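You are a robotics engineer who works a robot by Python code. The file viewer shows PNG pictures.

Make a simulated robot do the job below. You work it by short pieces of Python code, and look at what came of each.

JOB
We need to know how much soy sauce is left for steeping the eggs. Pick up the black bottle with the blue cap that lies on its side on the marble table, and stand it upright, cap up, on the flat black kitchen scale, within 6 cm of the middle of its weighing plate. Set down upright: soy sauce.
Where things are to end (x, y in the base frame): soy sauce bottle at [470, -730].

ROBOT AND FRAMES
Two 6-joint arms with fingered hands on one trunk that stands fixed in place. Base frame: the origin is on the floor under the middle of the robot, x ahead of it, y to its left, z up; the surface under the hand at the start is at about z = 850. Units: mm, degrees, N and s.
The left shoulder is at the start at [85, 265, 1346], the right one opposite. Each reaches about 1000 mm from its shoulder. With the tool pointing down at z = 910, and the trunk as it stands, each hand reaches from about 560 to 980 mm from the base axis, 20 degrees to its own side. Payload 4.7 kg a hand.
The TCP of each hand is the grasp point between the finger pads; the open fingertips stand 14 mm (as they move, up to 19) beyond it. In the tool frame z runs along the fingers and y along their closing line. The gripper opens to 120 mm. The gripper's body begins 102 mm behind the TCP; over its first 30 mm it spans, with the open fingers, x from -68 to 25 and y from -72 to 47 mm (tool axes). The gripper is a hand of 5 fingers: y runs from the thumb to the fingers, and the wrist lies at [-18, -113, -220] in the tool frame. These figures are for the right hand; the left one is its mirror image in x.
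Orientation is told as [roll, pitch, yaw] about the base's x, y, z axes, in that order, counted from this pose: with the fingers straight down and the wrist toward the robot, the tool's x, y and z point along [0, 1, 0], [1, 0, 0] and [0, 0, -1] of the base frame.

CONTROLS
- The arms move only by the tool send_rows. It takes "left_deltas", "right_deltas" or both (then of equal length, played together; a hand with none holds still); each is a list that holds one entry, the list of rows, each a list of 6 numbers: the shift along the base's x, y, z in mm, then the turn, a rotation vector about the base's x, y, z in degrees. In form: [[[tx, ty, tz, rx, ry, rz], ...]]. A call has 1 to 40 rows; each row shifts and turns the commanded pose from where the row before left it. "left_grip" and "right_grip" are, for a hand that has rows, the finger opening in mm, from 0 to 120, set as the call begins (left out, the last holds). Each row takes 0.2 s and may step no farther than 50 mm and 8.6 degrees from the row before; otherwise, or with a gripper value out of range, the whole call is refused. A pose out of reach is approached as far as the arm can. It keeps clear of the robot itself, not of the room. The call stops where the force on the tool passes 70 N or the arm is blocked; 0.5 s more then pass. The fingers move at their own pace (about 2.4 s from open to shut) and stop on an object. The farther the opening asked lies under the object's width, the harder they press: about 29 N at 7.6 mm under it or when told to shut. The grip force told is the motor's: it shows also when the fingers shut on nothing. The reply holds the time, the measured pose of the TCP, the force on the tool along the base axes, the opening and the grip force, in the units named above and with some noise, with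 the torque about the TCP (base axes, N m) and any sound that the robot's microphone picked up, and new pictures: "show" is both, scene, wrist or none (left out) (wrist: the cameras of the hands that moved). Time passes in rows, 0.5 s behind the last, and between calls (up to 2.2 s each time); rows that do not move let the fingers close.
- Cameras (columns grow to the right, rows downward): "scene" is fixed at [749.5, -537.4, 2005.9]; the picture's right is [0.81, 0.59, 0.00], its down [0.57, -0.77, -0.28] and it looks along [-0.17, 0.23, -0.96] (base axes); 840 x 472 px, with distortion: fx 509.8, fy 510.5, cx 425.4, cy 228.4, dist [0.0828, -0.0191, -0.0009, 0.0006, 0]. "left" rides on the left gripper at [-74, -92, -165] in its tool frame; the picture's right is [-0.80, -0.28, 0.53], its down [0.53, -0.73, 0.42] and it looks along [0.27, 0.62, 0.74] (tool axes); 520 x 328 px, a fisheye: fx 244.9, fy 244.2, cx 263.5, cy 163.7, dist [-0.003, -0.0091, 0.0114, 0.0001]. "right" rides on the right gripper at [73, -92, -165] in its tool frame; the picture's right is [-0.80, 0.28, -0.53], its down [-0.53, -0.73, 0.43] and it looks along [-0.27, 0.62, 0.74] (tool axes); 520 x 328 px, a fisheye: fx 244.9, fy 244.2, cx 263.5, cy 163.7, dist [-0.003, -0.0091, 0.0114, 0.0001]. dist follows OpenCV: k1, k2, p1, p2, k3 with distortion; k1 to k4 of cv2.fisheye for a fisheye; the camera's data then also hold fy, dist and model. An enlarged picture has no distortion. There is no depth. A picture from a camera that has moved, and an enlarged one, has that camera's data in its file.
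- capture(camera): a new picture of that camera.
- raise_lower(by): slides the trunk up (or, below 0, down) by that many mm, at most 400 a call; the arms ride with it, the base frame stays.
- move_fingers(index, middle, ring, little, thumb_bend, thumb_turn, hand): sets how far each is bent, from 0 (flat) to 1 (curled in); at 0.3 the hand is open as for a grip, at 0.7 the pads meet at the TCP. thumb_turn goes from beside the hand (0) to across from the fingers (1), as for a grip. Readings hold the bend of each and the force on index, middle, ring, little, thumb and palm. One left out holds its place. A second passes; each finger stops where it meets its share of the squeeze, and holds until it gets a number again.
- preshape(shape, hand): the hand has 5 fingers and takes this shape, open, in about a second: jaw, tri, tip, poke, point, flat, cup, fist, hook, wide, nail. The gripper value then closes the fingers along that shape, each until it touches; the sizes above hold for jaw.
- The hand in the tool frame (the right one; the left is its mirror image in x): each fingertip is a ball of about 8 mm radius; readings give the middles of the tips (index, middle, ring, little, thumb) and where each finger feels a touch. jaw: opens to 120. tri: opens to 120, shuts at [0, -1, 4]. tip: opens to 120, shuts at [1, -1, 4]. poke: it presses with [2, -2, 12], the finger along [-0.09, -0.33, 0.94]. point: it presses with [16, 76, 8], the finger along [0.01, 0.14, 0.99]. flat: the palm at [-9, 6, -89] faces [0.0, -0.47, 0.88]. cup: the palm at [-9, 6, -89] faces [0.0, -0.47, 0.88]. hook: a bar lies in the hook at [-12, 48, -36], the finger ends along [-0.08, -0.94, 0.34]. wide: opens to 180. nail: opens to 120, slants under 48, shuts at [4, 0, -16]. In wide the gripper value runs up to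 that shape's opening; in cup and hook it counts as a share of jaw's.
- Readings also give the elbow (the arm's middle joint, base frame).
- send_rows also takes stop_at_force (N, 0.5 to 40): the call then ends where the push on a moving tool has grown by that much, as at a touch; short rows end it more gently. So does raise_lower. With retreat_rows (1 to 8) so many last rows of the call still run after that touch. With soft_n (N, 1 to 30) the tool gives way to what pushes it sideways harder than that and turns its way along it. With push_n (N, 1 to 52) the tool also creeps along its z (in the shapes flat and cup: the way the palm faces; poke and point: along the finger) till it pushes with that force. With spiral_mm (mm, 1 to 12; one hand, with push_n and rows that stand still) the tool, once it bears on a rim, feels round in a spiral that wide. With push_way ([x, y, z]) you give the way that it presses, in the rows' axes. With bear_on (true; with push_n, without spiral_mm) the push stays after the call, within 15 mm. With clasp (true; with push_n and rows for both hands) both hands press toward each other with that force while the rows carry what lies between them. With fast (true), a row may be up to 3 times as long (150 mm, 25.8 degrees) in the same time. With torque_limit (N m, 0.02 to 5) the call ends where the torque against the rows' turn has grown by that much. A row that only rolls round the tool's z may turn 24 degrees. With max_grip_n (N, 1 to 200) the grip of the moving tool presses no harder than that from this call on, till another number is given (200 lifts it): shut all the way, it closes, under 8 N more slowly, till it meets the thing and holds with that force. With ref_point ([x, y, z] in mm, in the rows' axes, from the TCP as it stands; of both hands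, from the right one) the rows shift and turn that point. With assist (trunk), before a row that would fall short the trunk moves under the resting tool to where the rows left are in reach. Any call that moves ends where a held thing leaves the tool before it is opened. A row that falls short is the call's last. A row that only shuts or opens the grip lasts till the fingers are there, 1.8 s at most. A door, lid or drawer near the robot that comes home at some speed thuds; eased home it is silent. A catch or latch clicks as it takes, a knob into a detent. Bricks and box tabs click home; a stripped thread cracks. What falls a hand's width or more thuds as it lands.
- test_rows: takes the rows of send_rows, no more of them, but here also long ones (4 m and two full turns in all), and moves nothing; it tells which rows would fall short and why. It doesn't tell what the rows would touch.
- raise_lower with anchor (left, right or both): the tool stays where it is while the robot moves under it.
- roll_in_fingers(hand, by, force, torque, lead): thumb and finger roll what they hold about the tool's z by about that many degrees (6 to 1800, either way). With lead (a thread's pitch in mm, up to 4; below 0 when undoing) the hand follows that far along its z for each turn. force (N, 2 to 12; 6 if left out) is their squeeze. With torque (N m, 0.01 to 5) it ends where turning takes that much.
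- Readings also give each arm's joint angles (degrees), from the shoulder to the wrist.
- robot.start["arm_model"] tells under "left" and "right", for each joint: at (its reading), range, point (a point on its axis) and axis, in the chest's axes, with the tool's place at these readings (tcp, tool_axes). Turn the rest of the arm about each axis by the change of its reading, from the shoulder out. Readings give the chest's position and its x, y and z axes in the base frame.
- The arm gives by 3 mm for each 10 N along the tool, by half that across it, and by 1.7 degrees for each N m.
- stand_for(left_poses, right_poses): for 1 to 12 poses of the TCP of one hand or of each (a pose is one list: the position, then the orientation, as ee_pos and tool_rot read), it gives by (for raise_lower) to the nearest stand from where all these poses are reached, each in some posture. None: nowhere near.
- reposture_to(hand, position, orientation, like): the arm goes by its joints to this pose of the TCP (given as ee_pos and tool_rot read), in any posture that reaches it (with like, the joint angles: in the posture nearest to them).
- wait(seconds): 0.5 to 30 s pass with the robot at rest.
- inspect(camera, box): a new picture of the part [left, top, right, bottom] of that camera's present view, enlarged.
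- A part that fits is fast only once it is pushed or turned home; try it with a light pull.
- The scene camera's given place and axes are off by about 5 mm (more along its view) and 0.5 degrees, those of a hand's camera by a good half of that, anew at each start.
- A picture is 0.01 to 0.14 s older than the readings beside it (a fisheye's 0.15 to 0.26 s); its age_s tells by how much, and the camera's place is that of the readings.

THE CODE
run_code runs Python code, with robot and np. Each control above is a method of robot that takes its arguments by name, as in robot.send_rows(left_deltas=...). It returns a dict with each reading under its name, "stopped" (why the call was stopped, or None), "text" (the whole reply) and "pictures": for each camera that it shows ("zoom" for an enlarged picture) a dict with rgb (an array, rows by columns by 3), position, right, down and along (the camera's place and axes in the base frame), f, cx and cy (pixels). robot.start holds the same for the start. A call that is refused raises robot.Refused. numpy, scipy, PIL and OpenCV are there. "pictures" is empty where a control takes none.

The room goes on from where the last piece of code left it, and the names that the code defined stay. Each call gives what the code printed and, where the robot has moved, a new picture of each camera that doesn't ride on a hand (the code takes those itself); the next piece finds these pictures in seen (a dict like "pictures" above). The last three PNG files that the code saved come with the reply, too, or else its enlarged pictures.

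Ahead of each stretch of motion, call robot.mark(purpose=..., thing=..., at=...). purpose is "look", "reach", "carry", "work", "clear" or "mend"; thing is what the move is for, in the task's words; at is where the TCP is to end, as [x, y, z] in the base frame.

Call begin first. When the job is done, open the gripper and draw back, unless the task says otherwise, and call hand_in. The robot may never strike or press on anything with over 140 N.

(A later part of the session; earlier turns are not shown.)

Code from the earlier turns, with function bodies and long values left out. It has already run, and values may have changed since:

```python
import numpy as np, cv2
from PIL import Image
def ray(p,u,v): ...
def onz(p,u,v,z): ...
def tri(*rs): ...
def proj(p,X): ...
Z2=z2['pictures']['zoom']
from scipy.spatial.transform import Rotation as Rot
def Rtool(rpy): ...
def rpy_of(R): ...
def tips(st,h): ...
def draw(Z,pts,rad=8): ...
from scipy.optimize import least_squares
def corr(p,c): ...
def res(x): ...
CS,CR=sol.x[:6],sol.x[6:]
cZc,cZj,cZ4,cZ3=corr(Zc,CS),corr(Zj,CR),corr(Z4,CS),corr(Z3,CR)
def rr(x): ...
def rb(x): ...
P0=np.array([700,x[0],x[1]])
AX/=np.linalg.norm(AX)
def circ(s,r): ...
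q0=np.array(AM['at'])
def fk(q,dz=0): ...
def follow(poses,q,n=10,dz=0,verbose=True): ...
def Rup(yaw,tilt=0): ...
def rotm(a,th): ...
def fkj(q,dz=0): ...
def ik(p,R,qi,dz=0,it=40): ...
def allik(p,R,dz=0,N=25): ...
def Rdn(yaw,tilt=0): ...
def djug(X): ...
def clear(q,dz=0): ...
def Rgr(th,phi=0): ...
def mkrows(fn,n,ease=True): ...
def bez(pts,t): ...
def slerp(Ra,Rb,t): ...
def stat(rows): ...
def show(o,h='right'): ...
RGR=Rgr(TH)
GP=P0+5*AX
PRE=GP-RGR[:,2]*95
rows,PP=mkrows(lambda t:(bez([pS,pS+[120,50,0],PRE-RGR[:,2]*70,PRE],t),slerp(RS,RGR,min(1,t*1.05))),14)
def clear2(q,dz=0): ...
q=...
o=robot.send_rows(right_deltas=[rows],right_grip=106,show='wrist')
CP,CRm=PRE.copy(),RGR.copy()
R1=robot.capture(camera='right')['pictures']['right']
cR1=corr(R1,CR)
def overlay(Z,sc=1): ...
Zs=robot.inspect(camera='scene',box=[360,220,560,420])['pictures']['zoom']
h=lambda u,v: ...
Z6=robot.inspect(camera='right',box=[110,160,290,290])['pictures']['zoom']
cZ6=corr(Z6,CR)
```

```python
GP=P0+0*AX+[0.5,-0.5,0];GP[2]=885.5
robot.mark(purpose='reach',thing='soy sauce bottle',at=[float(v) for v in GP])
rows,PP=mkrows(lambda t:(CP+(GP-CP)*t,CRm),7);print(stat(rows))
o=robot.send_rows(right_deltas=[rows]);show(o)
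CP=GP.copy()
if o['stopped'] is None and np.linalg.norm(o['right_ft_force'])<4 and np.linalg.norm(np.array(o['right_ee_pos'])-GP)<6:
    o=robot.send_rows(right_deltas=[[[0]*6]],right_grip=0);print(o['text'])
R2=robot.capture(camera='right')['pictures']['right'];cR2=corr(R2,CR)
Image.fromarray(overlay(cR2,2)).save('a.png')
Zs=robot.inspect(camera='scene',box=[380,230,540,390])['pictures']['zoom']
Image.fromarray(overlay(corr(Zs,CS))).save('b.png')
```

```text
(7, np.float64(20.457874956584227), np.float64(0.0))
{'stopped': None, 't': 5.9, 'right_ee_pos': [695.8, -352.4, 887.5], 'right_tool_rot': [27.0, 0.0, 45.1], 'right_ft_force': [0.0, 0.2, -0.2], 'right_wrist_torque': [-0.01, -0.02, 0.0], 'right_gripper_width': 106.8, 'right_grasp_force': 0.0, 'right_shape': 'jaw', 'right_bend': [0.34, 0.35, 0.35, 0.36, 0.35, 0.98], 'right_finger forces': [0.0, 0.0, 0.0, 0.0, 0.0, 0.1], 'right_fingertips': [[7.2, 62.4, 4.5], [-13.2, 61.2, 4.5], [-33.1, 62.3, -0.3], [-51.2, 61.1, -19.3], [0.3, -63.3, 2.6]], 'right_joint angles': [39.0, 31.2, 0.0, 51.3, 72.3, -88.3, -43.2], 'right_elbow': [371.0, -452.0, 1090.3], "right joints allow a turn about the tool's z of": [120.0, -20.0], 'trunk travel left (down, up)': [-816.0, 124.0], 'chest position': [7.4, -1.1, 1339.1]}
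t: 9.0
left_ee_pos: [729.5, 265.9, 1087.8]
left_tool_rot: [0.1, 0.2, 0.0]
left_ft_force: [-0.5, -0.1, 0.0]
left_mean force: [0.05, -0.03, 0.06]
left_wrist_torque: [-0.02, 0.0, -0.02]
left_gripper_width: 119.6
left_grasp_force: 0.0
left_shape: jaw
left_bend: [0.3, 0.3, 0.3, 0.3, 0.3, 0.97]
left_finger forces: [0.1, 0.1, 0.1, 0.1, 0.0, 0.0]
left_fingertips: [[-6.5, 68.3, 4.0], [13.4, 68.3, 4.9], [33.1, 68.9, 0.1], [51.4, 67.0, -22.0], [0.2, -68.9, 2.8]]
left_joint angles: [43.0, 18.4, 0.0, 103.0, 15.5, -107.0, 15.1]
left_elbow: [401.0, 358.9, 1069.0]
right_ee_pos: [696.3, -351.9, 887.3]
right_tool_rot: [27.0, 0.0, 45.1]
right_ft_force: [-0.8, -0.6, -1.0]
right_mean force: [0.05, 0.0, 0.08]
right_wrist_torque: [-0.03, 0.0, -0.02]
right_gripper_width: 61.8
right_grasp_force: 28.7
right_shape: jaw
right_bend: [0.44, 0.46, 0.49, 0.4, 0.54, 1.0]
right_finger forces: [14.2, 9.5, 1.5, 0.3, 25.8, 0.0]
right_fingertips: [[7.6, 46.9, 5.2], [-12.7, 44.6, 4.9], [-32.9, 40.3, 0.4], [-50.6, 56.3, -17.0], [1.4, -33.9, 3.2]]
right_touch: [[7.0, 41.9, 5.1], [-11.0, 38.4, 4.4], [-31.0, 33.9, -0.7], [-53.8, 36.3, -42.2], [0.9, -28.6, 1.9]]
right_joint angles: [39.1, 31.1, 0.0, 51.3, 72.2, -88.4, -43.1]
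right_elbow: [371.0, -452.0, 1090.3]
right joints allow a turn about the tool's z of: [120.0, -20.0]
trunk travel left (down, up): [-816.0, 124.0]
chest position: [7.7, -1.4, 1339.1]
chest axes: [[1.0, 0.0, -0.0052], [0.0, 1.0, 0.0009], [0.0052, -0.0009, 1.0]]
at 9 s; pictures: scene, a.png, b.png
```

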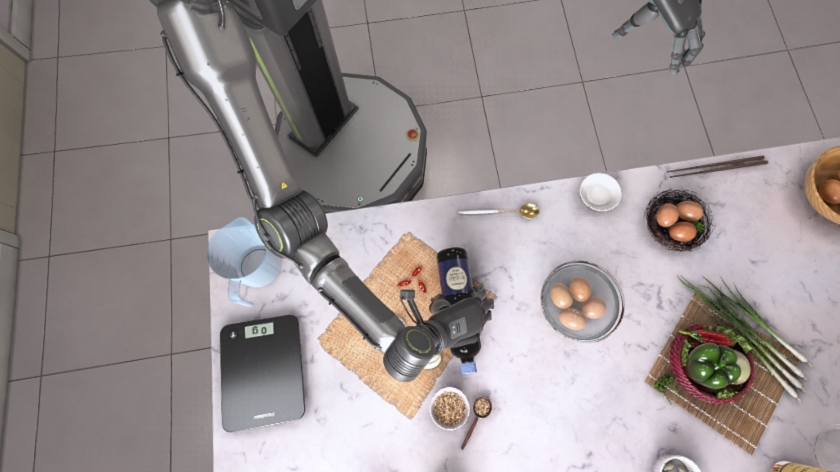

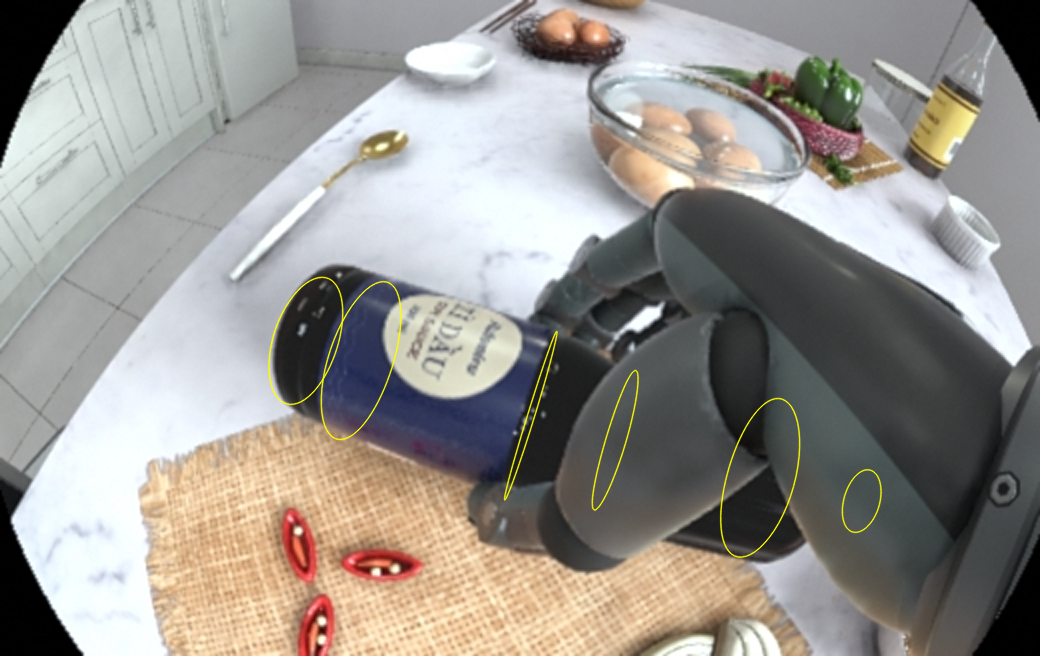

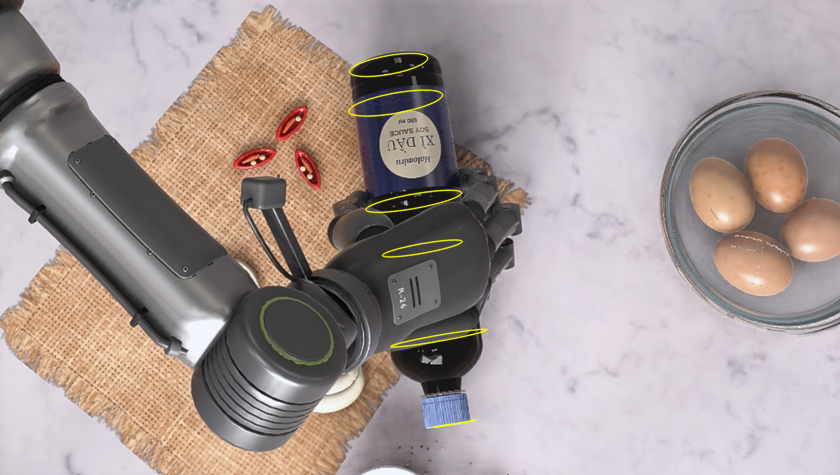

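```python
robot.mark(purpose='carry',thing='soy sauce bottle',at=[470,-730,980])
o=robot.raise_lower(by=25);show(o)
R3=robot.capture(camera='right')['pictures']['right']
Image.fromarray(np.vstack([R2['rgb'],R3['rgb']])).save('a.png')
```

```text
{'stopped': None, 't': 10.1, 'right_ee_pos': [697.5, -350.7, 913.2], 'right_tool_rot': [27.3, 0.1, 45.1], 'right_ft_force': [-0.1, 0.1, -7.9], 'right_wrist_torque': [0.07, 0.14, -0.02], 'right_gripper_width': 61.8, 'right_grasp_force': 29.0, 'right_shape': 'jaw', 'right_bend': [0.44, 0.45, 0.49, 0.42, 0.55, 1.0], 'right_finger forces': [13.9, 9.4, 3.0, 0.2, 25.4, 0.1], 'right_fingertips': [[6.7, 48.1, 5.2], [-13.3, 45.9, 5.0], [-33.0, 41.7, 0.1], [-51.5, 53.2, -15.1], [0.4, -34.3, 2.5]], 'right_touch': [[7.1, 41.5, 5.8], [-11.2, 40.7, 3.7], [-31.1, 34.2, -0.9], None, [0.6, -28.0, 2.3]], 'right_joint angles': [39.2, 31.2, 0.0, 51.6, 72.3, -88.7, -42.6], 'right_elbow': [368.6, -450.8, 1111.7], 'trunk travel left (down, up)': [-841.0, 99.0], 'chest position': [8.6, -1.0, 1362.7]}
at 10 s; pictures: scene, a.png
```

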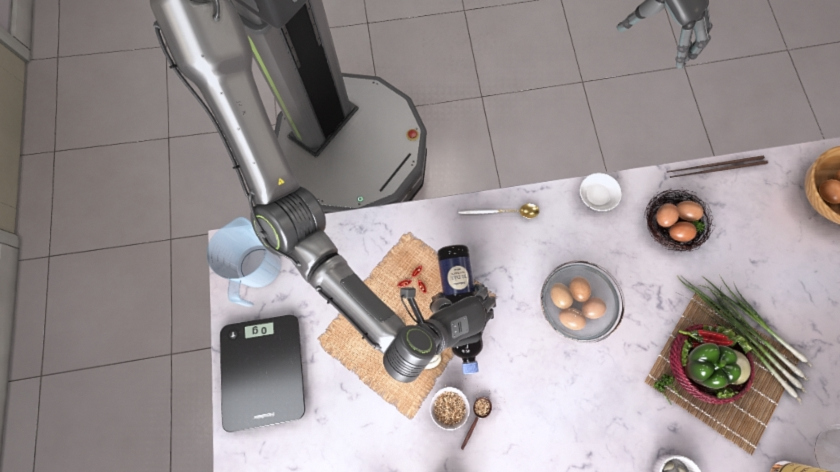

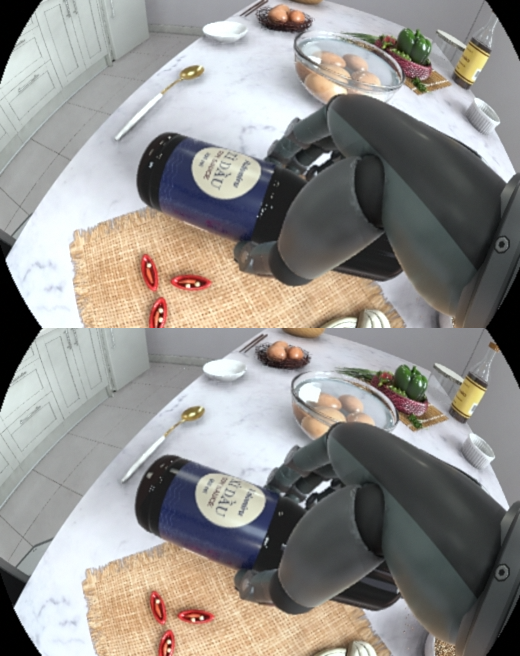

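```python
r4=robot.capture(camera='right');R4=r4['pictures']['right'];print(r4.get('t'),r4['text'][:300])
def shift(A,B,box):
    l,t,r_,b=box
    a=cv2.cvtColor(A['rgb'],cv2.COLOR_RGB2GRAY).astype(np.float32);b_=cv2.cvtColor(B['rgb'],cv2.COLOR_RGB2GRAY).astype(np.float32)
    a=cv2.resize(a,None,fx=4,fy=4,interpolation=cv2.INTER_CUBIC);b_=cv2.resize(b_,None,fx=4,fy=4,interpolation=cv2.INTER_CUBIC)
    m=cv2.matchTemplate(b_[4*t-60:4*b+60,4*l-60:4*r_+60],a[4*t:4*b,4*l:4*r_],cv2.TM_CCOEFF_NORMED)
    _,mx,_,loc=cv2.minMaxLoc(m);return (np.array(loc)-60)/4,round(mx,2)
print(shift(R2,R3,(190,150,255,200)),shift(R3,R4,(190,145,255,200)))
Z7=robot.inspect(camera='right',box=[120,100,420,300])['pictures']['zoom']
Z8=robot.inspect(camera='scene',box=[400,235,520,385])['pictures']['zoom']
Image.fromarray(cv2.resize(Z7['rgb'],None,fx=2,fy=2,interpolation=cv2.INTER_CUBIC)).save('a.png');Image.fromarray(Z8['rgb']).save('b.png')
```

```text
None taken
(array([4.2, 0.2]), 0.91) (array([0., 0.]), 1.0)
at 10 s; pictures: a.png, b.png
```

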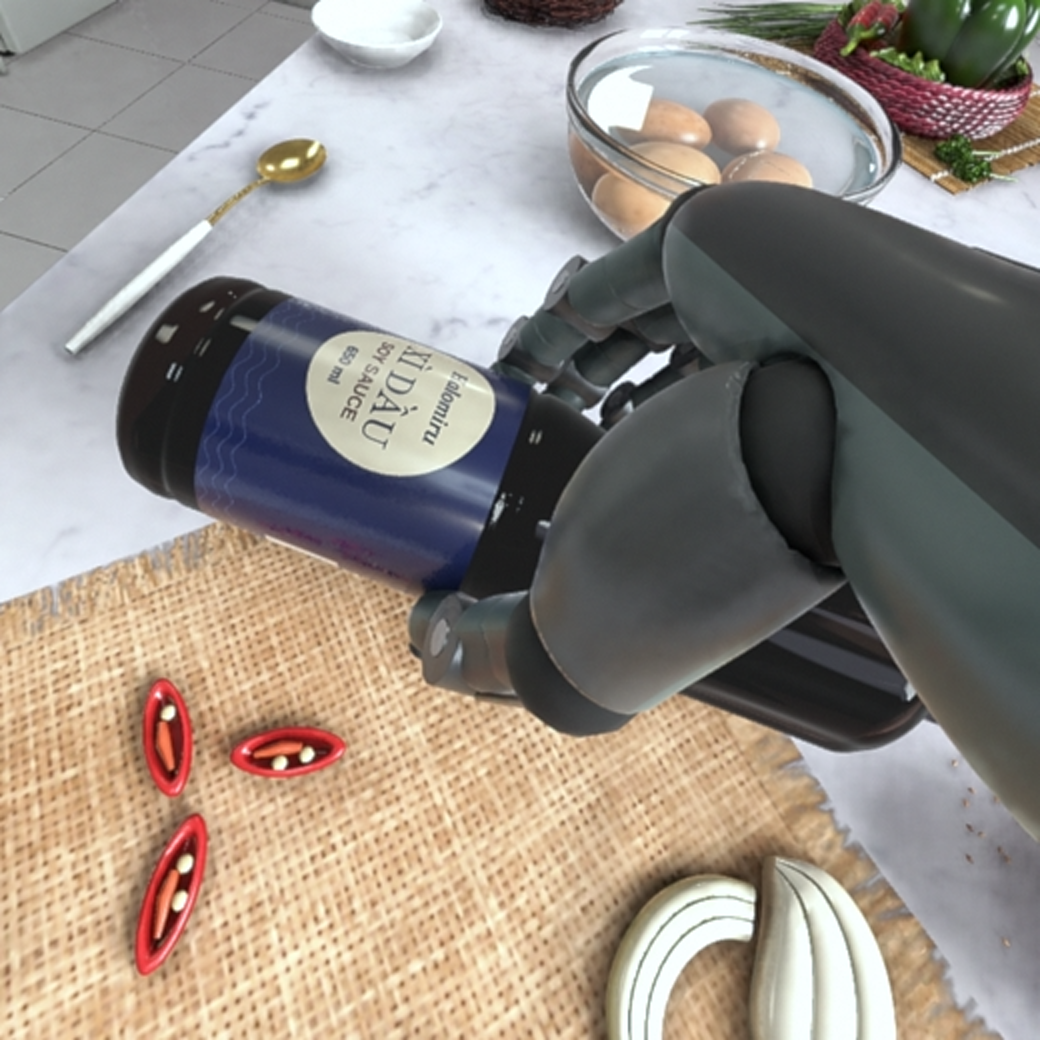

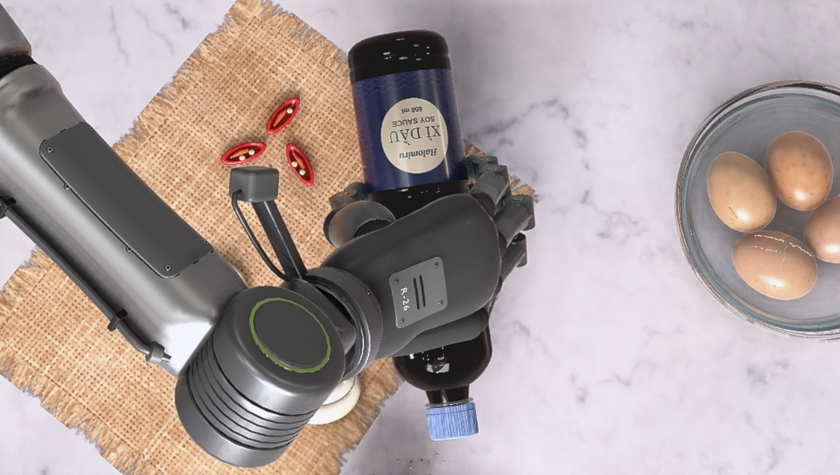

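```python
def fitaxis(obs,P,a):
    u=np.cross(a,[0.3,0.5,0.8]);u/=np.linalg.norm(u);v=np.cross(a,u)
    def mk(x):
        aa=a+x[2]*u+x[3]*v;return P+x[0]*u+x[1]*v,aa/np.linalg.norm(aa)
    def f(x):
        PP_,aa=mk(x);out=[]
        for Z,q,r_ in obs:
            o_,d=ray(Z,*q);n=np.cross(aa,d);n/=np.linalg.norm(n);out.append(abs((o_-PP_)@n)-r_)
        return out
    s=least_squares(f,np.zeros(4));return (*mk(s.x),np.array(s.fun))
cZ7,cZ8=corr(Z7,CR),corr(Z8,CS)
obs=[(cZ7,h(*q),35.7) for q in[(285,298),(400,338),(525,385),(197,510),(300,552),(415,597)]]+[(cZ7,h(*q),34.9) for q in[(700,698),(780,728)]]
obs+=[(cZ8,q,35.7) for q in[(352,83),(367,190),(451,68),(466,180)]]+[(cZ8,q,16) for q in[(427,407),(475,401),(431,438),(479,432)]]+[(cZ8,q,34.5) for q in[(394,360),(492,345)]]
pT=np.array(o['right_ee_pos']);RT=Rtool(o['right_tool_rot'])
Pb,ab,e=fitaxis(obs,P0+[0,0,22],AX);print(Pb,ab*100,np.degrees(np.arctan2(ab[1],ab[0])),np.degrees(np.arcsin(ab[2])),e)
# place along the axis: top of the cap seen at (455,436) is s=160
o_,d=ray(cZ8,455,436);X,_=tri((o_,d),(Pb,ab));Pb=Pb+ab*((X-Pb)@ab-160)
PbT=RT.T@(Pb-pT);abT=RT.T@ab;print('in tool',PbT,abT*100,'bottom',PbT-105*abT)
```

```text
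[ 702.1 -347.8  914.3] [ 68.9 -72.3  -5. ] -46.357581873054905 -2.8602989697030203 [ 0.3  0.3 -0.7 -0.6  0.1  0.4 -0.7 -0.8 -1.4 -1.2 -1.  -2.8 -0.3  0.1
  0.1 -0.4 -1.7 -1.7]
in tool [-1.   5.3 -1.7] [-91.   -2.5 -41.4] bottom [94.6  8.  41.7]
at 10 s; pictures: none, as the robot has not moved
```

```python
def align(a,b):
    v=np.cross(a,b);s=np.linalg.norm(v)
    return Rot.from_rotvec(v/s*np.arctan2(s,a@b)) if s>1e-9 else Rot.identity()
HEAD=-103
def plan_carry(pT,RT,n=24):
    a=RT@abT;rv=align(a,np.array([0,0,1.])).as_rotvec()
    R1_=Rot.from_rotvec(rv).as_matrix()@RT
    dy=np.radians(HEAD)-np.arctan2(R1_[1,2],R1_[0,2])
    RF=Rot.from_rotvec([0,0,dy]).as_matrix()@R1_
    pF=np.array([470,-730,876+40.])-RF@(PbT-105*abT)
    def fn(t):
        tp=np.sin(min(1,t/0.95)*np.pi/2)*0.4+0.6*min(1,t/0.95)
        return bez([pT,pT+[-20,-70,60],pF+[50,70,60],pF],t),Rot.from_rotvec([0,0,dy*t]).as_matrix()@Rot.from_rotvec(rv*tp).as_matrix()@RT
    return (*mkrows(fn,n),pF,RF)
rows,PP,pF,RF=plan_carry(pT+[0,0,95],RT);print(stat(rows),pF,rpy_of(RF))
q=np.array(o['right_joint angles'])
for p_,R_ in PP+[(pF-[0,0,40],RF)]:
    q,e=ik(p_,R_,q,118);print(p_,q,round(e),fkj(q,118)[2][3],clear2(q,118),'bottom',p_+R_@(PbT-105*abT))
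```

```text
(24, np.float64(32.69994922453209), np.float64(7.030038476275368)) [ 464.5 -730.  1019.5] [-65.6   1.5 -12.3]
[ 697.5 -350.7 1008.2] [ 40.6  30.9   0.   48.   71.8 -88.3 -44.5] 0 [ 379.7 -448.4 1212.4] {'fore': 174, 'wrist': 342, 'cam': 331, 'thumb': 312, 'fing': 443, 'elbow': 153} bottom [ 630.  -272.2 1014.5]
[ 696.6 -353.7 1010.6] [ 39.2  31.2   0.   51.7  71.2 -87.6 -42.7] 0 [ 371.5 -453.1 1206.5] {'fore': 166, 'wrist': 339, 'cam': 329, 'thumb': 310, 'fing': 441, 'elbow': 144} bottom [ 630.1 -274.2 1014. ]
[ 695.  -358.3 1014.1] [ 37.3  31.8   0.   56.5  70.2 -86.5 -40.3] 0 [ 360.2 -459.7 1199.2] {'fore': 155, 'wrist': 334, 'cam': 325, 'thumb': 306, 'fing': 437, 'elbow': 134} bottom [ 630.  -277.5 1013.1]
[ 692.4 -365.  1018.4] [ 35.1  32.6   0.   62.3  68.6 -85.2 -37.5] 0 [ 346.3 -467.8 1191.3] {'fore': 144, 'wrist': 328, 'cam': 320, 'thumb': 301, 'fing': 432, 'elbow': 122} bottom [ 629.7 -282.7 1011.8]
[ 688.6 -374.  1023.5] [ 32.6  33.5   0.   68.6  66.3 -83.7 -34.4] 0 [ 330.3 -477.2 1183.6] {'fore': 134, 'wrist': 321, 'cam': 313, 'thumb': 294, 'fing': 425, 'elbow': 112} bottom [ 628.8 -290.4 1009.9]
[ 683.1 -385.7 1029. ] [ 29.9  34.6   0.   75.1  63.3 -82.1 -31.2] 0 [ 312.5 -487.8 1176.7] {'fore': 125, 'wrist': 312, 'cam': 304, 'thumb': 284, 'fing': 416, 'elbow': 103} bottom [ 627.3 -301.  1007.5]
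[ 675.7 -400.2 1034.8] [ 27.   35.9   0.   81.7  59.4 -80.4 -27.8] 0 [ 293.1 -499.1 1170.8] {'fore': 119, 'wrist': 301, 'cam': 294, 'thumb': 272, 'fing': 404, 'elbow': 97} bottom [ 624.8 -315.2 1004.4]
[ 666.3 -417.7 1040.5] [ 24.   37.3   0.   88.2  54.8 -79.  -24.4] 0 [ 272.3 -510.8 1166.1] {'fore': 114, 'wrist': 289, 'cam': 282, 'thumb': 258, 'fing': 390, 'elbow': 92} bottom [ 621.1 -333.3 1000.7]
[ 654.9 -438.1 1045.8] [ 20.9  38.7   0.   94.3  49.4 -77.8 -21. ] 0 [ 250.5 -522.3 1162.5] {'fore': 111, 'wrist': 275, 'cam': 268, 'thumb': 241, 'fing': 374, 'elbow': 89} bottom [ 616.1 -355.6  996.4]
[ 641.4 -461.1 1050.5] [ 17.8  40.1   0.   99.8  43.3 -76.8 -17.9] 0 [ 228.  -533.2 1160. ] {'fore': 108, 'wrist': 260, 'cam': 252, 'thumb': 223, 'fing': 355, 'elbow': 86} bottom [ 609.6 -381.8  991.7]
[ 626.2 -486.2 1054.4] [ 14.6  41.4   0.  104.5  36.7 -76.2 -15. ] 0 [ 205.2 -542.8 1158.2] {'fore': 108, 'wrist': 243, 'cam': 234, 'thumb': 204, 'fing': 335, 'elbow': 86} bottom [ 601.4 -411.7  986.7]
[ 609.7 -512.9 1057.2] [ 11.4  42.4   0.  108.4  29.7 -75.7 -12.6] 0 [ 182.6 -550.7 1156.7] {'fore': 111, 'wrist': 226, 'cam': 214, 'thumb': 185, 'fing': 315, 'elbow': 89} bottom [ 591.7 -444.5  981.4]
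[ 592.3 -540.3 1058.9] [  8.3  43.2   0.  111.3  22.6 -75.4 -10.5] 0 [ 160.8 -556.3 1155.1] {'fore': 113, 'wrist': 208, 'cam': 193, 'thumb': 168, 'fing': 294, 'elbow': 95} bottom [ 580.6 -479.1  976. ]
[ 574.5 -567.8 1059.2] [  5.3  43.5   0.  113.2  15.4 -75.1  -8.9] 0 [ 140.3 -559.6 1153.2] {'fore': 113, 'wrist': 190, 'cam': 171, 'thumb': 147, 'fing': 275, 'elbow': 103} bottom [ 568.3 -514.5  970.5]
[ 557.  -594.5 1058.3] [  2.7  43.6   0.  114.2   8.4 -74.7  -7.6] 0 [ 121.8 -560.7 1150.8] {'fore': 112, 'wrist': 172, 'cam': 149, 'thumb': 127, 'fing': 257, 'elbow': 111} bottom [ 555.2 -549.5  964.9]
[ 540.3 -619.6 1056.2] [  0.4  43.3   0.  114.2   1.8 -74.3  -6.4] 0 [ 105.9 -559.7 1147.8] {'fore': 107, 'wrist': 156, 'cam': 127, 'thumb': 110, 'fing': 239, 'elbow': 118} bottom [ 541.9 -582.9  959.3]
[ 524.9 -642.6 1053. ] [ -1.4  42.8   0.  113.5  -4.4 -73.8  -5.4] 0 [  92.9 -557.2 1144.3] {'fore': 101, 'wrist': 140, 'cam': 106, 'thumb': 97, 'fing': 222, 'elbow': 124} bottom [ 528.8 -613.7  953.5]
[ 511.1 -663.  1049. ] [ -2.8  42.1   0.  112.3 -10.1 -73.4  -4.4] 0 [  83.  -553.6 1140.4] {'fore': 95, 'wrist': 126, 'cam': 87, 'thumb': 87, 'fing': 207, 'elbow': 128} bottom [ 516.4 -641.4  947.7]
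[ 499.1 -680.4 1044.3] [ -3.7  41.3   0.  110.7 -15.1 -73.   -3.4] 0 [  76.1 -549.1 1136.3] {'fore': 89, 'wrist': 112, 'cam': 71, 'thumb': 81, 'fing': 195, 'elbow': 131} bottom [ 505.2 -665.3  941.9]
[ 489.1 -695.  1039.3] [ -4.3  40.5   0.  108.8 -19.5 -72.7  -2.5] 0 [  71.9 -544.3 1132.1] {'fore': 81, 'wrist': 101, 'cam': 57, 'thumb': 76, 'fing': 185, 'elbow': 131} bottom [ 495.3 -685.3  936.3]
[ 481.  -706.7 1034.3] [ -4.5  39.6   0.  107.  -23.2 -72.4  -1.7] 0 [  69.8 -539.5 1128.1] {'fore': 74, 'wrist': 90, 'cam': 47, 'thumb': 72, 'fing': 177, 'elbow': 131} bottom [ 487.  -701.6  930.9]
[ 474.6 -715.7 1029.6] [ -4.6  38.8   0.  105.2 -26.3 -72.3  -0.9] 0 [  69.2 -535.  1124.4] {'fore': 67, 'wrist': 82, 'cam': 40, 'thumb': 68, 'fing': 171, 'elbow': 129} bottom [ 480.3 -714.3  926. ]
[ 469.9 -722.4 1025.4] [ -4.5  38.7   0.  103.9 -27.5 -72.5   0. ] 0 [  69.4 -534.  1123.6] {'fore': 64, 'wrist': 77, 'cam': 37, 'thumb': 65, 'fing': 168, 'elbow': 128} bottom [ 475.4 -722.2  921.8]
[ 466.6 -727.  1022. ] [ -4.5  38.7   0.  103.  -27.8 -72.8   0.9] 0 [  69.9 -534.3 1123.8] {'fore': 62, 'wrist': 74, 'cam': 36, 'thumb': 63, 'fing': 165, 'elbow': 128} bottom [ 472.1 -727.   918.4]
[ 464.5 -730.  1019.5] [ -4.4  38.7   0.  102.4 -28.1 -73.    1.4] 0 [  70.5 -534.2 1123.8] {'fore': 61, 'wrist': 72, 'cam': 35, 'thumb': 62, 'fing': 164, 'elbow': 128} bottom [ 470. -730.  916.]
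[ 464.5 -730.   979.5] [ -4.3  35.3   0.   96.7 -32.3 -67.9   3.9] 0 [  70.6 -513.8 1108.4] {'fore': 34, 'wrist': 41, 'cam': 33, 'thumb': 44, 'fing': 156, 'elbow': 121} bottom [ 470. -730.  876.]
at 10 s; pictures: none, as the robot has not moved
```

```python
HEAD=-106
robot.mark(purpose='carry',thing='soy sauce bottle',at=[465,-730,980])
o=robot.raise_lower(by=95);show(o)
R5=robot.capture(camera='right')['pictures']['right'];sh=shift(R3,R5,(190,145,255,200));print(sh)
pT=np.array(o['right_ee_pos']);RT=Rtool(o['right_tool_rot'])
rows,PP,pF,RF=plan_carry(pT,RT);print(stat(rows),pF)
tst=robot.test_rows(right_deltas=[rows]);print(tst['text'])
if o['stopped'] is None and np.abs(sh[0]).max()<4 and 'every row is in reach' in tst['text']:
    o=robot.send_rows(right_deltas=[rows]);show(o)
R6=robot.capture(camera='right')['pictures']['right'];print(shift(R3,R6,(190,145,255,200)))
Image.fromarray(cv2.resize(R6['rgb'],None,fx=2,fy=2,interpolation=cv2.INTER_CUBIC)).save('a.png')
Z9=robot.inspect(camera='scene',box=[150,200,380,450])['pictures']['zoom'];Image.fromarray(Z9['rgb']).save('b.png')
```

```text
{'stopped': None, 't': 12.0, 'right_ee_pos': [698.0, -351.1, 1007.6], 'right_tool_rot': [27.2, -0.2, 45.2], 'right_ft_force': [-0.2, -0.7, -8.3], 'right_wrist_torque': [0.07, 0.14, -0.01], 'right_gripper_width': 61.8, 'right_grasp_force': 28.9, 'right_shape': 'jaw', 'right_bend': [0.44, 0.45, 0.49, 0.42, 0.55, 1.0], 'right_finger forces': [13.9, 9.5, 3.0, 0.2, 25.5, 0.1], 'right_fingertips': [[6.7, 48.1, 5.2], [-13.3, 45.9, 5.0], [-33.0, 41.7, 0.1], [-51.5, 53.2, -15.1], [0.4, -34.3, 2.5]], 'right_touch': [[6.6, 42.3, 4.6], [-10.9, 40.5, 3.8], [-31.3, 34.2, -0.7], None, [0.2, -28.3, 1.4]], 'right_joint angles': [39.1, 31.2, 0.0, 51.3, 72.5, -88.3, -43.3], 'right_elbow': [367.6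, -451.5, 1206.6], 'trunk travel left (down, up)': [-936.0, 4.0], 'chest position': [8.8, -2.0, 1459.3]}
(array([0., 0.]), 1.0)
(24, np.float64(32.67314667251774), np.float64(7.119673311555013)) [ 464.5 -729.7 1019.5]
every row is in reach
right fingertips at the last pose, as now bent (base frame): [[508.0, -745.0, 1010.0], [504.0, -752.0, 1028.0], [499.0, -755.0, 1049.0], [513.0, -752.0, 1071.0], [429.0, -724.0, 1019.0]]
{'stopped': None, 't': 17.4, 'right_ee_pos': [462.1, -730.9, 1019.1], 'right_tool_rot': [-65.6, 1.6, -15.4], 'right_ft_force': [-0.6, 0.7, -7.5], 'right_wrist_torque': [0.02, 0.03, 0.0], 'right_gripper_width': 61.4, 'right_grasp_force': 29.1, 'right_shape': 'jaw', 'right_bend': [0.44, 0.46, 0.49, 0.43, 0.55, 1.0], 'right_finger forces': [12.5, 9.2, 0.9, 4.6, 26.1, 0.0], 'right_fingertips': [[8.1, 47.0, 4.8], [-13.0, 43.3, 5.4], [-32.9, 39.7, 0.2], [-49.1, 50.8, -15.0], [1.4, -34.5, 4.3]], 'right_touch': [[7.4, 42.0, 6.2], [-11.7, 38.5, 3.8], [-31.4, 34.3, -0.6], [-53.3, 35.2, -39.6], [1.3, -29.5, 2.1]], 'right_joint angles': [-3.6, 38.1, 0.0, 102.3, -29.1, -76.1, 2.1], 'right_elbow': [75.9, -531.2, 1124.5], "right joints allow a turn about the tool's z of": [120.0, -100.0], 'trunk travel left (down, up)': [-936.0, 4.0], 'chest position': [5.2, -2.5, 1459.7]}
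(array([-5.2, -0.8]), 0.87)
at 17 s; pictures: scene, a.png, b.png
```

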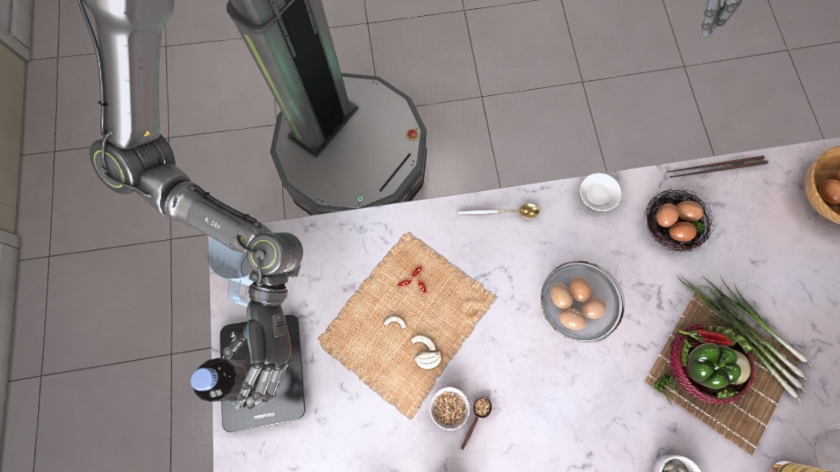

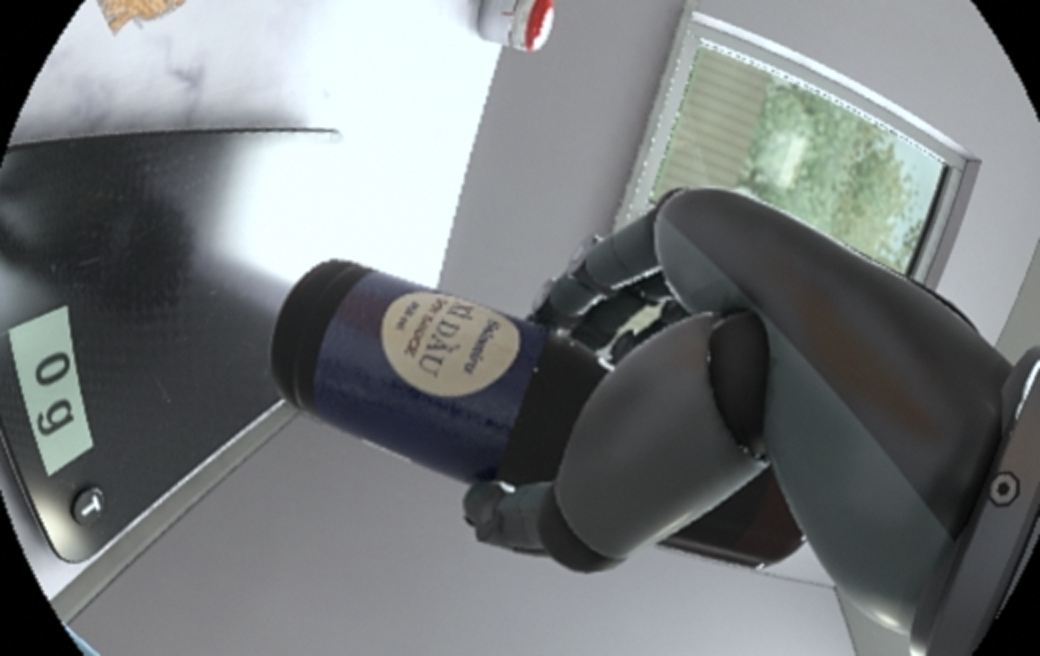

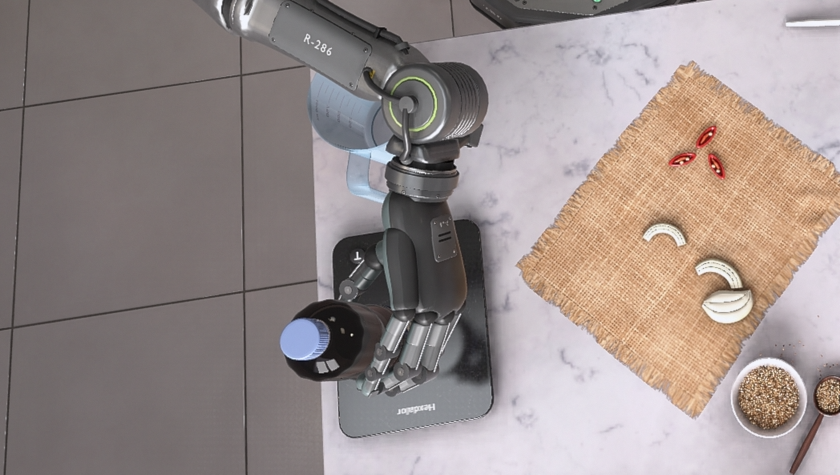

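```python
Z10=robot.inspect(camera='right',box=[120,100,420,300])['pictures']['zoom']
Z11=robot.inspect(camera='scene',box=[180,335,290,425])['pictures']['zoom']
cZ10,cZ11=corr(Z10,CR),corr(Z11,CS)
pT=np.array(o['right_ee_pos']);RT=Rtool(o['right_tool_rot'])
def circ2(P,a,s,r):
    u=np.cross(a,[0.3,0.5,0.1]);u/=np.linalg.norm(u);v=np.cross(a,u);t=np.linspace(0,2*np.pi,60)
    return P+s*a+r*(np.outer(np.cos(t),u)+np.outer(np.sin(t),v))
def overlay2(Z,P,a,sc=1):
    im=cv2.resize(Z['rgb'],None,fx=sc,fy=sc,interpolation=cv2.INTER_CUBIC)
    for s_,r_ in[(-105,30),(-75,35.7),(0,35.7),(100,34.5),(160,15)]:
        cv2.polylines(im,[(((proj(Z,circ2(P,a,s_,r_))+.5)*sc-.5)*16).astype(np.int32)],True,(255,255,0),1,cv2.LINE_AA,4)
    return im
Image.fromarray(overlay2(cZ10,pT+RT@PbT,RT@abT,2)).save('a.png')
Image.fromarray(overlay2(cZ11,pT+RT@PbT,RT@abT)).save('b.png')
```

```text
at 17 s; pictures: a.png, b.png
```

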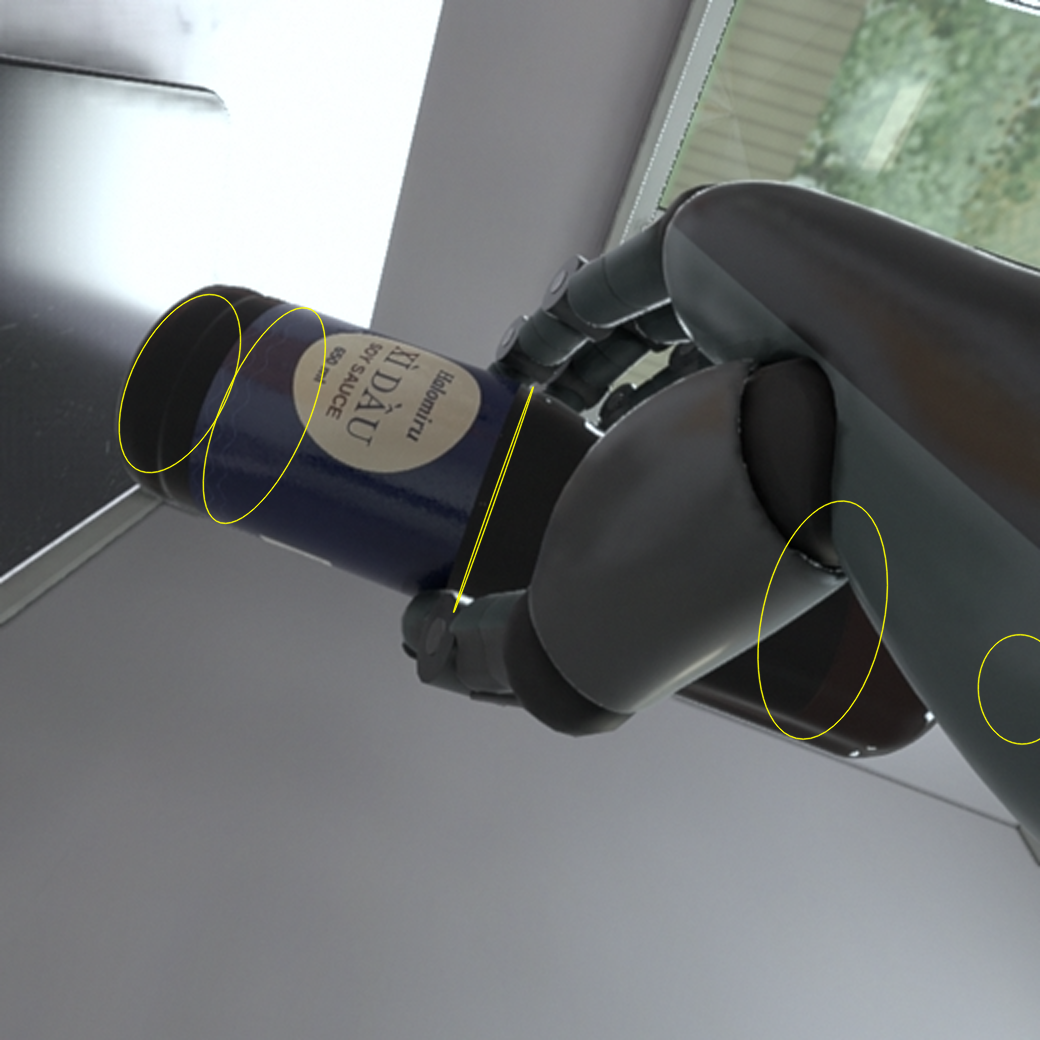

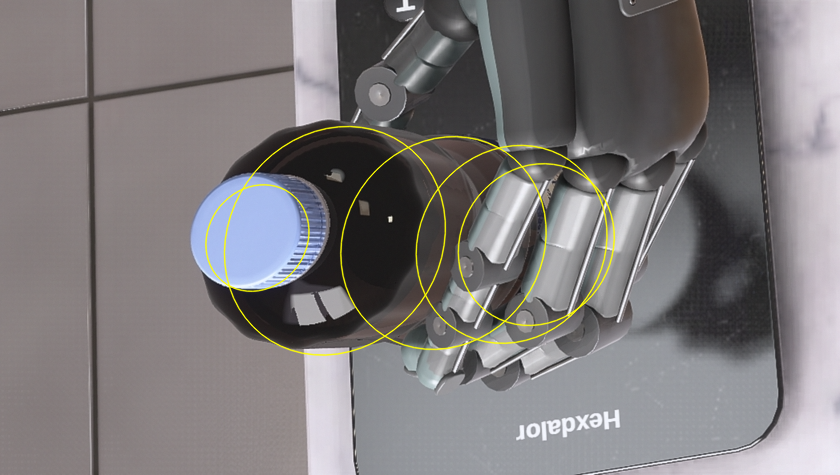

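```python
obs=[(cZ10,h(*q),35.2) for q in[(280,301),(380,336),(490,374),(192,510),(300,557),(405,594)]]+[(cZ10,h(*q),33.8) for q in[(690,698),(790,736)]]
P_=pT+RT@PbT-[0,0,3]
def f(x):
    P=P_+[x[0],x[1],0];a=np.array([x[2],x[3],1]);a/=np.linalg.norm(a);out=[]
    for Z,q,r_ in obs:
        o_,d=ray(Z,*q);n=np.cross(a,d);n/=np.linalg.norm(n);out.append(abs((o_-P)@n)-r_)
    o_,d=ray(cZ11,245,231);out+=list(np.cross(P+160*a-o_,d))
    out+=[x[0]/3,x[1]/3]
    return out
s=least_squares(f,np.zeros(4));x=s.x;Pn=P_+[x[0],x[1],0];an=np.array([x[2],x[3],1]);an/=np.linalg.norm(an)
print(x[:2],np.degrees(x[2:]),np.array(s.fun),'bottom',Pn-105*an)
Image.fromarray(overlay2(cZ10,Pn,an,2)).save('a.png');Image.fromarray(overlay2(cZ11,Pn,an)).save('b.png')
cR6=corr(R6,CR)
print('T',tri(ray(corr(Z2,CS),326,246),ray(cR6,*h(89,506))))
print('disp',tri(ray(corr(Z2,CS),351,254),ray(cR6,*h(94,447))),tri(ray(corr(Z2,CS),405,246),ray(cR6,*h(67,306))))
```

```text
[-1.  -0.1] [-0.5 -0.4] [-0.5 -0.   0.6  0.   1.  -0.2 -1.1 -1.5 -0.3  2.1 -0.4 -0.3 -0. ] bottom [ 467.5 -730.7  912.5]
T (array([ 347.8, -698.5,  867.3]), [np.float64(1.308067352132292), np.float64(1.3080673521322312)])
disp (array([ 374.9, -688.7,  866.9]), [np.float64(0.42138837467321966), np.float64(0.4213883746732836)]) (array([ 417.7, -646.9,  865. ]), [np.float64(1.3969045624368757), np.float64(1.3969045624371133)])
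at 17 s; pictures: a.png, b.png
```

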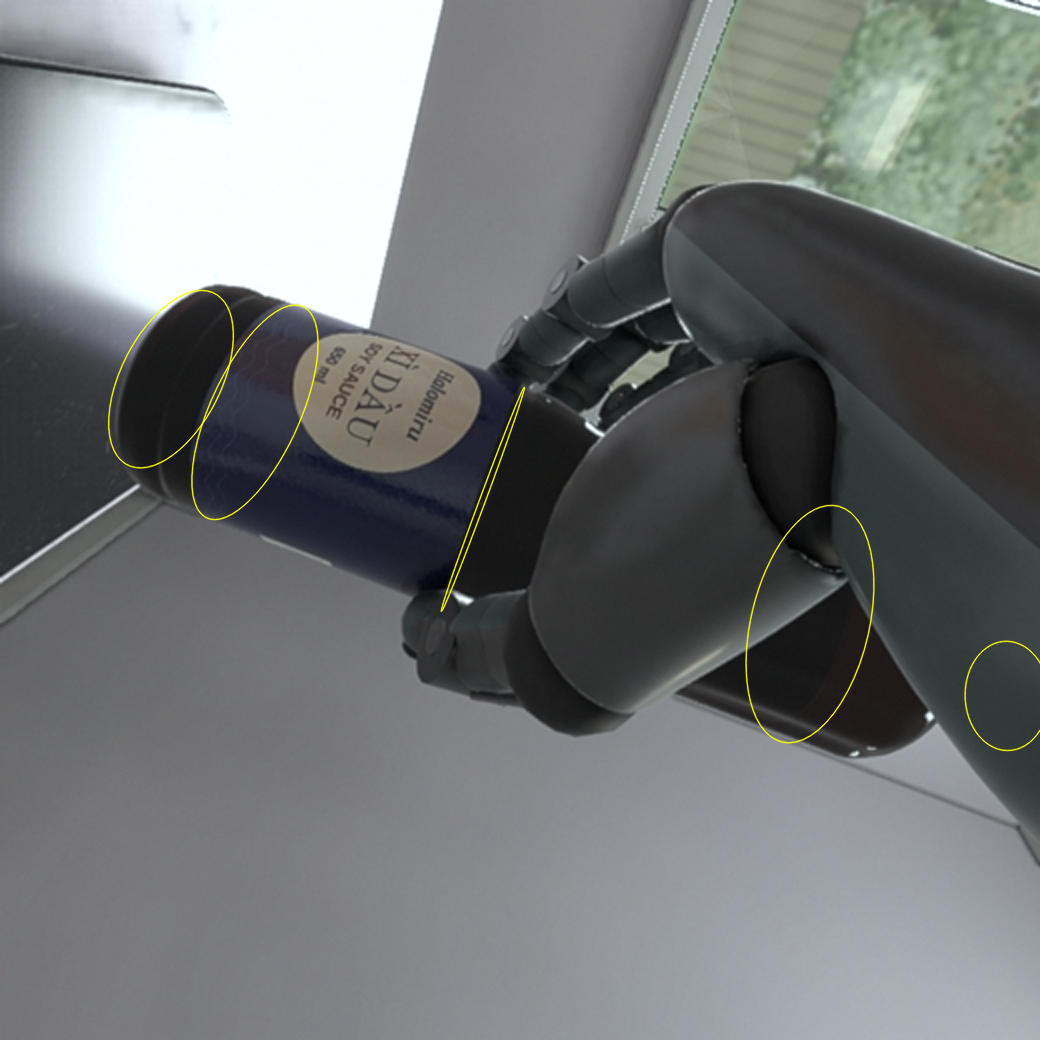

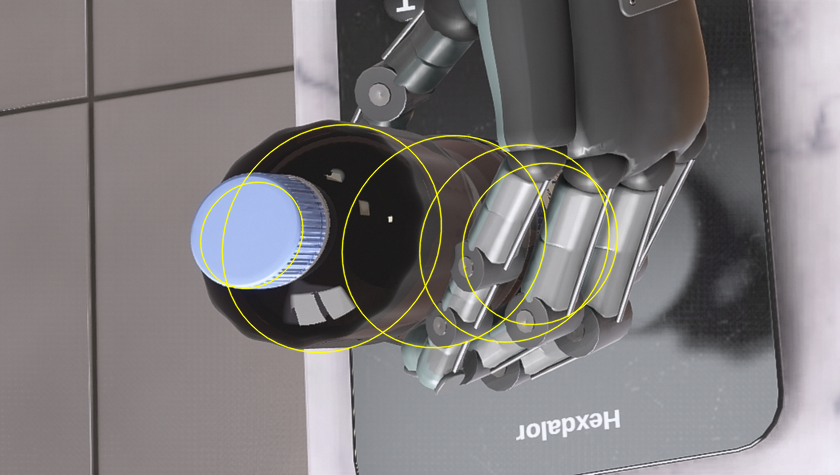

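```python
robot.mark(purpose='carry',thing='soy sauce bottle',at=[464,-730,975])
Rc=align(an,np.array([0,0,1.])).as_matrix();bot=Pn-105*an
pE=np.array([470,-730,bot[2]-30])-Rc@(bot-pT)
rows,PP=mkrows(lambda t:(pT+(pE-pT)*t,slerp(RT,Rc@RT,t)),4);print(rows)
o=robot.send_rows(right_deltas=[rows]);show(o)
if o['stopped'] is None and o['right_ft_force'][2]<-6:
    o=robot.send_rows(right_deltas=[[[0,0,-1.5,0,0,0]]*18],stop_at_force=4);print(o['text'])
R7=robot.capture(camera='right')['pictures']['right']
Image.fromarray(cv2.resize(R7['rgb'],None,fx=2,fy=2,interpolation=cv2.INTER_CUBIC)).save('a.png')
Z12=robot.inspect(camera='scene',box=[150,200,380,450])['pictures']['zoom'];Image.fromarray(Z12['rgb']).save('b.png')
```

```text
[[0.5945255946466546, 0.23198307615643898, -5.162426631743529, -0.060610098975677935, 0.08994296801956408, 1.1081457134389903e-15], [1.13038734468455, 0.44107560015811487, -9.81545922485202, -0.11523959516477782, 0.17101096018095546, 1.5413610041940484e-16], [1.13038734468455, 0.44107560015822855, -9.81545922485202, -0.11523959516477845, 0.17101096018095732, -1.3380867420382933e-15], [0.5945255946466546, 0.23198307615643898, -5.162426631743529, -0.06061009897567162, 0.08994296801956236, 2.288136160284441e-16]]
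{'stopped': None, 't': 18.6, 'right_ee_pos': [466.5, -730.0, 990.3], 'right_tool_rot': [-66.1, 2.0, -15.5], 'right_ft_force': [0.5, 0.1, -7.7], 'right_wrist_torque': [0.03, 0.04, 0.0], 'right_gripper_width': 61.4, 'right_grasp_force': 28.3, 'right_shape': 'jaw', 'right_bend': [0.44, 0.46, 0.49, 0.43, 0.55, 1.0], 'right_finger forces': [12.5, 9.2, 0.8, 4.7, 26.2, 0.0], 'right_fingertips': [[8.1, 47.0, 4.8], [-13.0, 43.3, 5.4], [-32.9, 39.7, 0.2], [-49.1, 50.8, -15.0], [1.4, -34.5, 4.3]], 'right_touch': [[8.2, 42.6, 5.3], [-11.9, 39.2, 3.4], [-31.2, 33.8, -1.0], [-53.1, 35.8, -39.7], [1.2, -28.8, 1.6]], 'right_joint angles': [-3.0, 35.0, 0.0, 97.7, -32.8, -72.6, 3.0], 'right_elbow': [77.7, -508.3, 1108.9], "right joints allow a turn about the tool's z of": [130.0, -120.0], 'trunk travel left (down, up)': [-936.0, 4.0], 'chest position': [5.2, -2.5, 1459.7]}
t: 21.8
left_ee_pos: [730.1, 263.4, 1207.4]
left_tool_rot: [0.1, 0.2, 0.0]
left_ft_force: [0.3, -1.6, 0.0]
left_wrist_torque: [-0.01, 0.01, 0.01]
left_gripper_width: 119.6
left_grasp_force: 0.0
left_shape: jaw
left_bend: [0.3, 0.3, 0.3, 0.3, 0.3, 0.97]
left_finger forces: [0.0, 0.0, 0.1, 0.1, 0.0, 0.0]
left_fingertips: [[-6.5, 68.3, 4.0], [13.4, 68.3, 4.9], [33.1, 68.9, 0.1], [51.4, 67.0, -22.0], [0.2, -68.9, 2.8]]
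left_joint angles: [43.0, 18.3, 0.0, 102.6, 15.4, -106.7, 15.0]
left_elbow: [400.5, 359.3, 1190.5]
right_ee_pos: [466.2, -728.2, 973.6]
right_tool_rot: [-66.0, 1.7, -15.6]
right_ft_force: [-0.6, 0.1, -5.4]
right_wrist_torque: [0.04, -0.02, 0.0]
right_gripper_width: 60.9
right_grasp_force: 28.8
right_shape: jaw
right_bend: [0.44, 0.46, 0.49, 0.43, 0.55, 1.0]
right_finger forces: [13.3, 9.7, 1.8, 0.2, 23.8, 0.1]
right_fingertips: [[7.2, 46.7, 4.9], [-12.7, 44.7, 3.6], [-32.2, 39.0, 0.0], [-49.8, 51.8, -14.4], [-0.1, -35.1, 4.6]]
right_touch: [[7.1, 42.3, 5.4], [-11.0, 39.1, 4.0], [-30.5, 33.9, -0.5], -, [0.7, -28.5, 1.6]]
right_joint angles: [-2.9, 33.8, 0.0, 95.2, -34.5, -70.4, 4.5]
right_elbow: [78.9, -505.3, 1103.8]
right joints allow a turn about the tool's z of: [140.0, -130.0]
trunk travel left (down, up): [-937.0, 3.0]
chest position: [5.0, -2.1, 1459.7]
chest axes: [[1.0, 0.0001, -0.0041], [0.0, 1.0, 0.0017], [0.0041, -0.0017, 1.0]]
stopped in row 13 (right hand): the force on the tool changed by as much as was asked; the commanded pose now lies on the row's line, as far along as the tool got
at 22 s; pictures: scene, a.png, b.png
```

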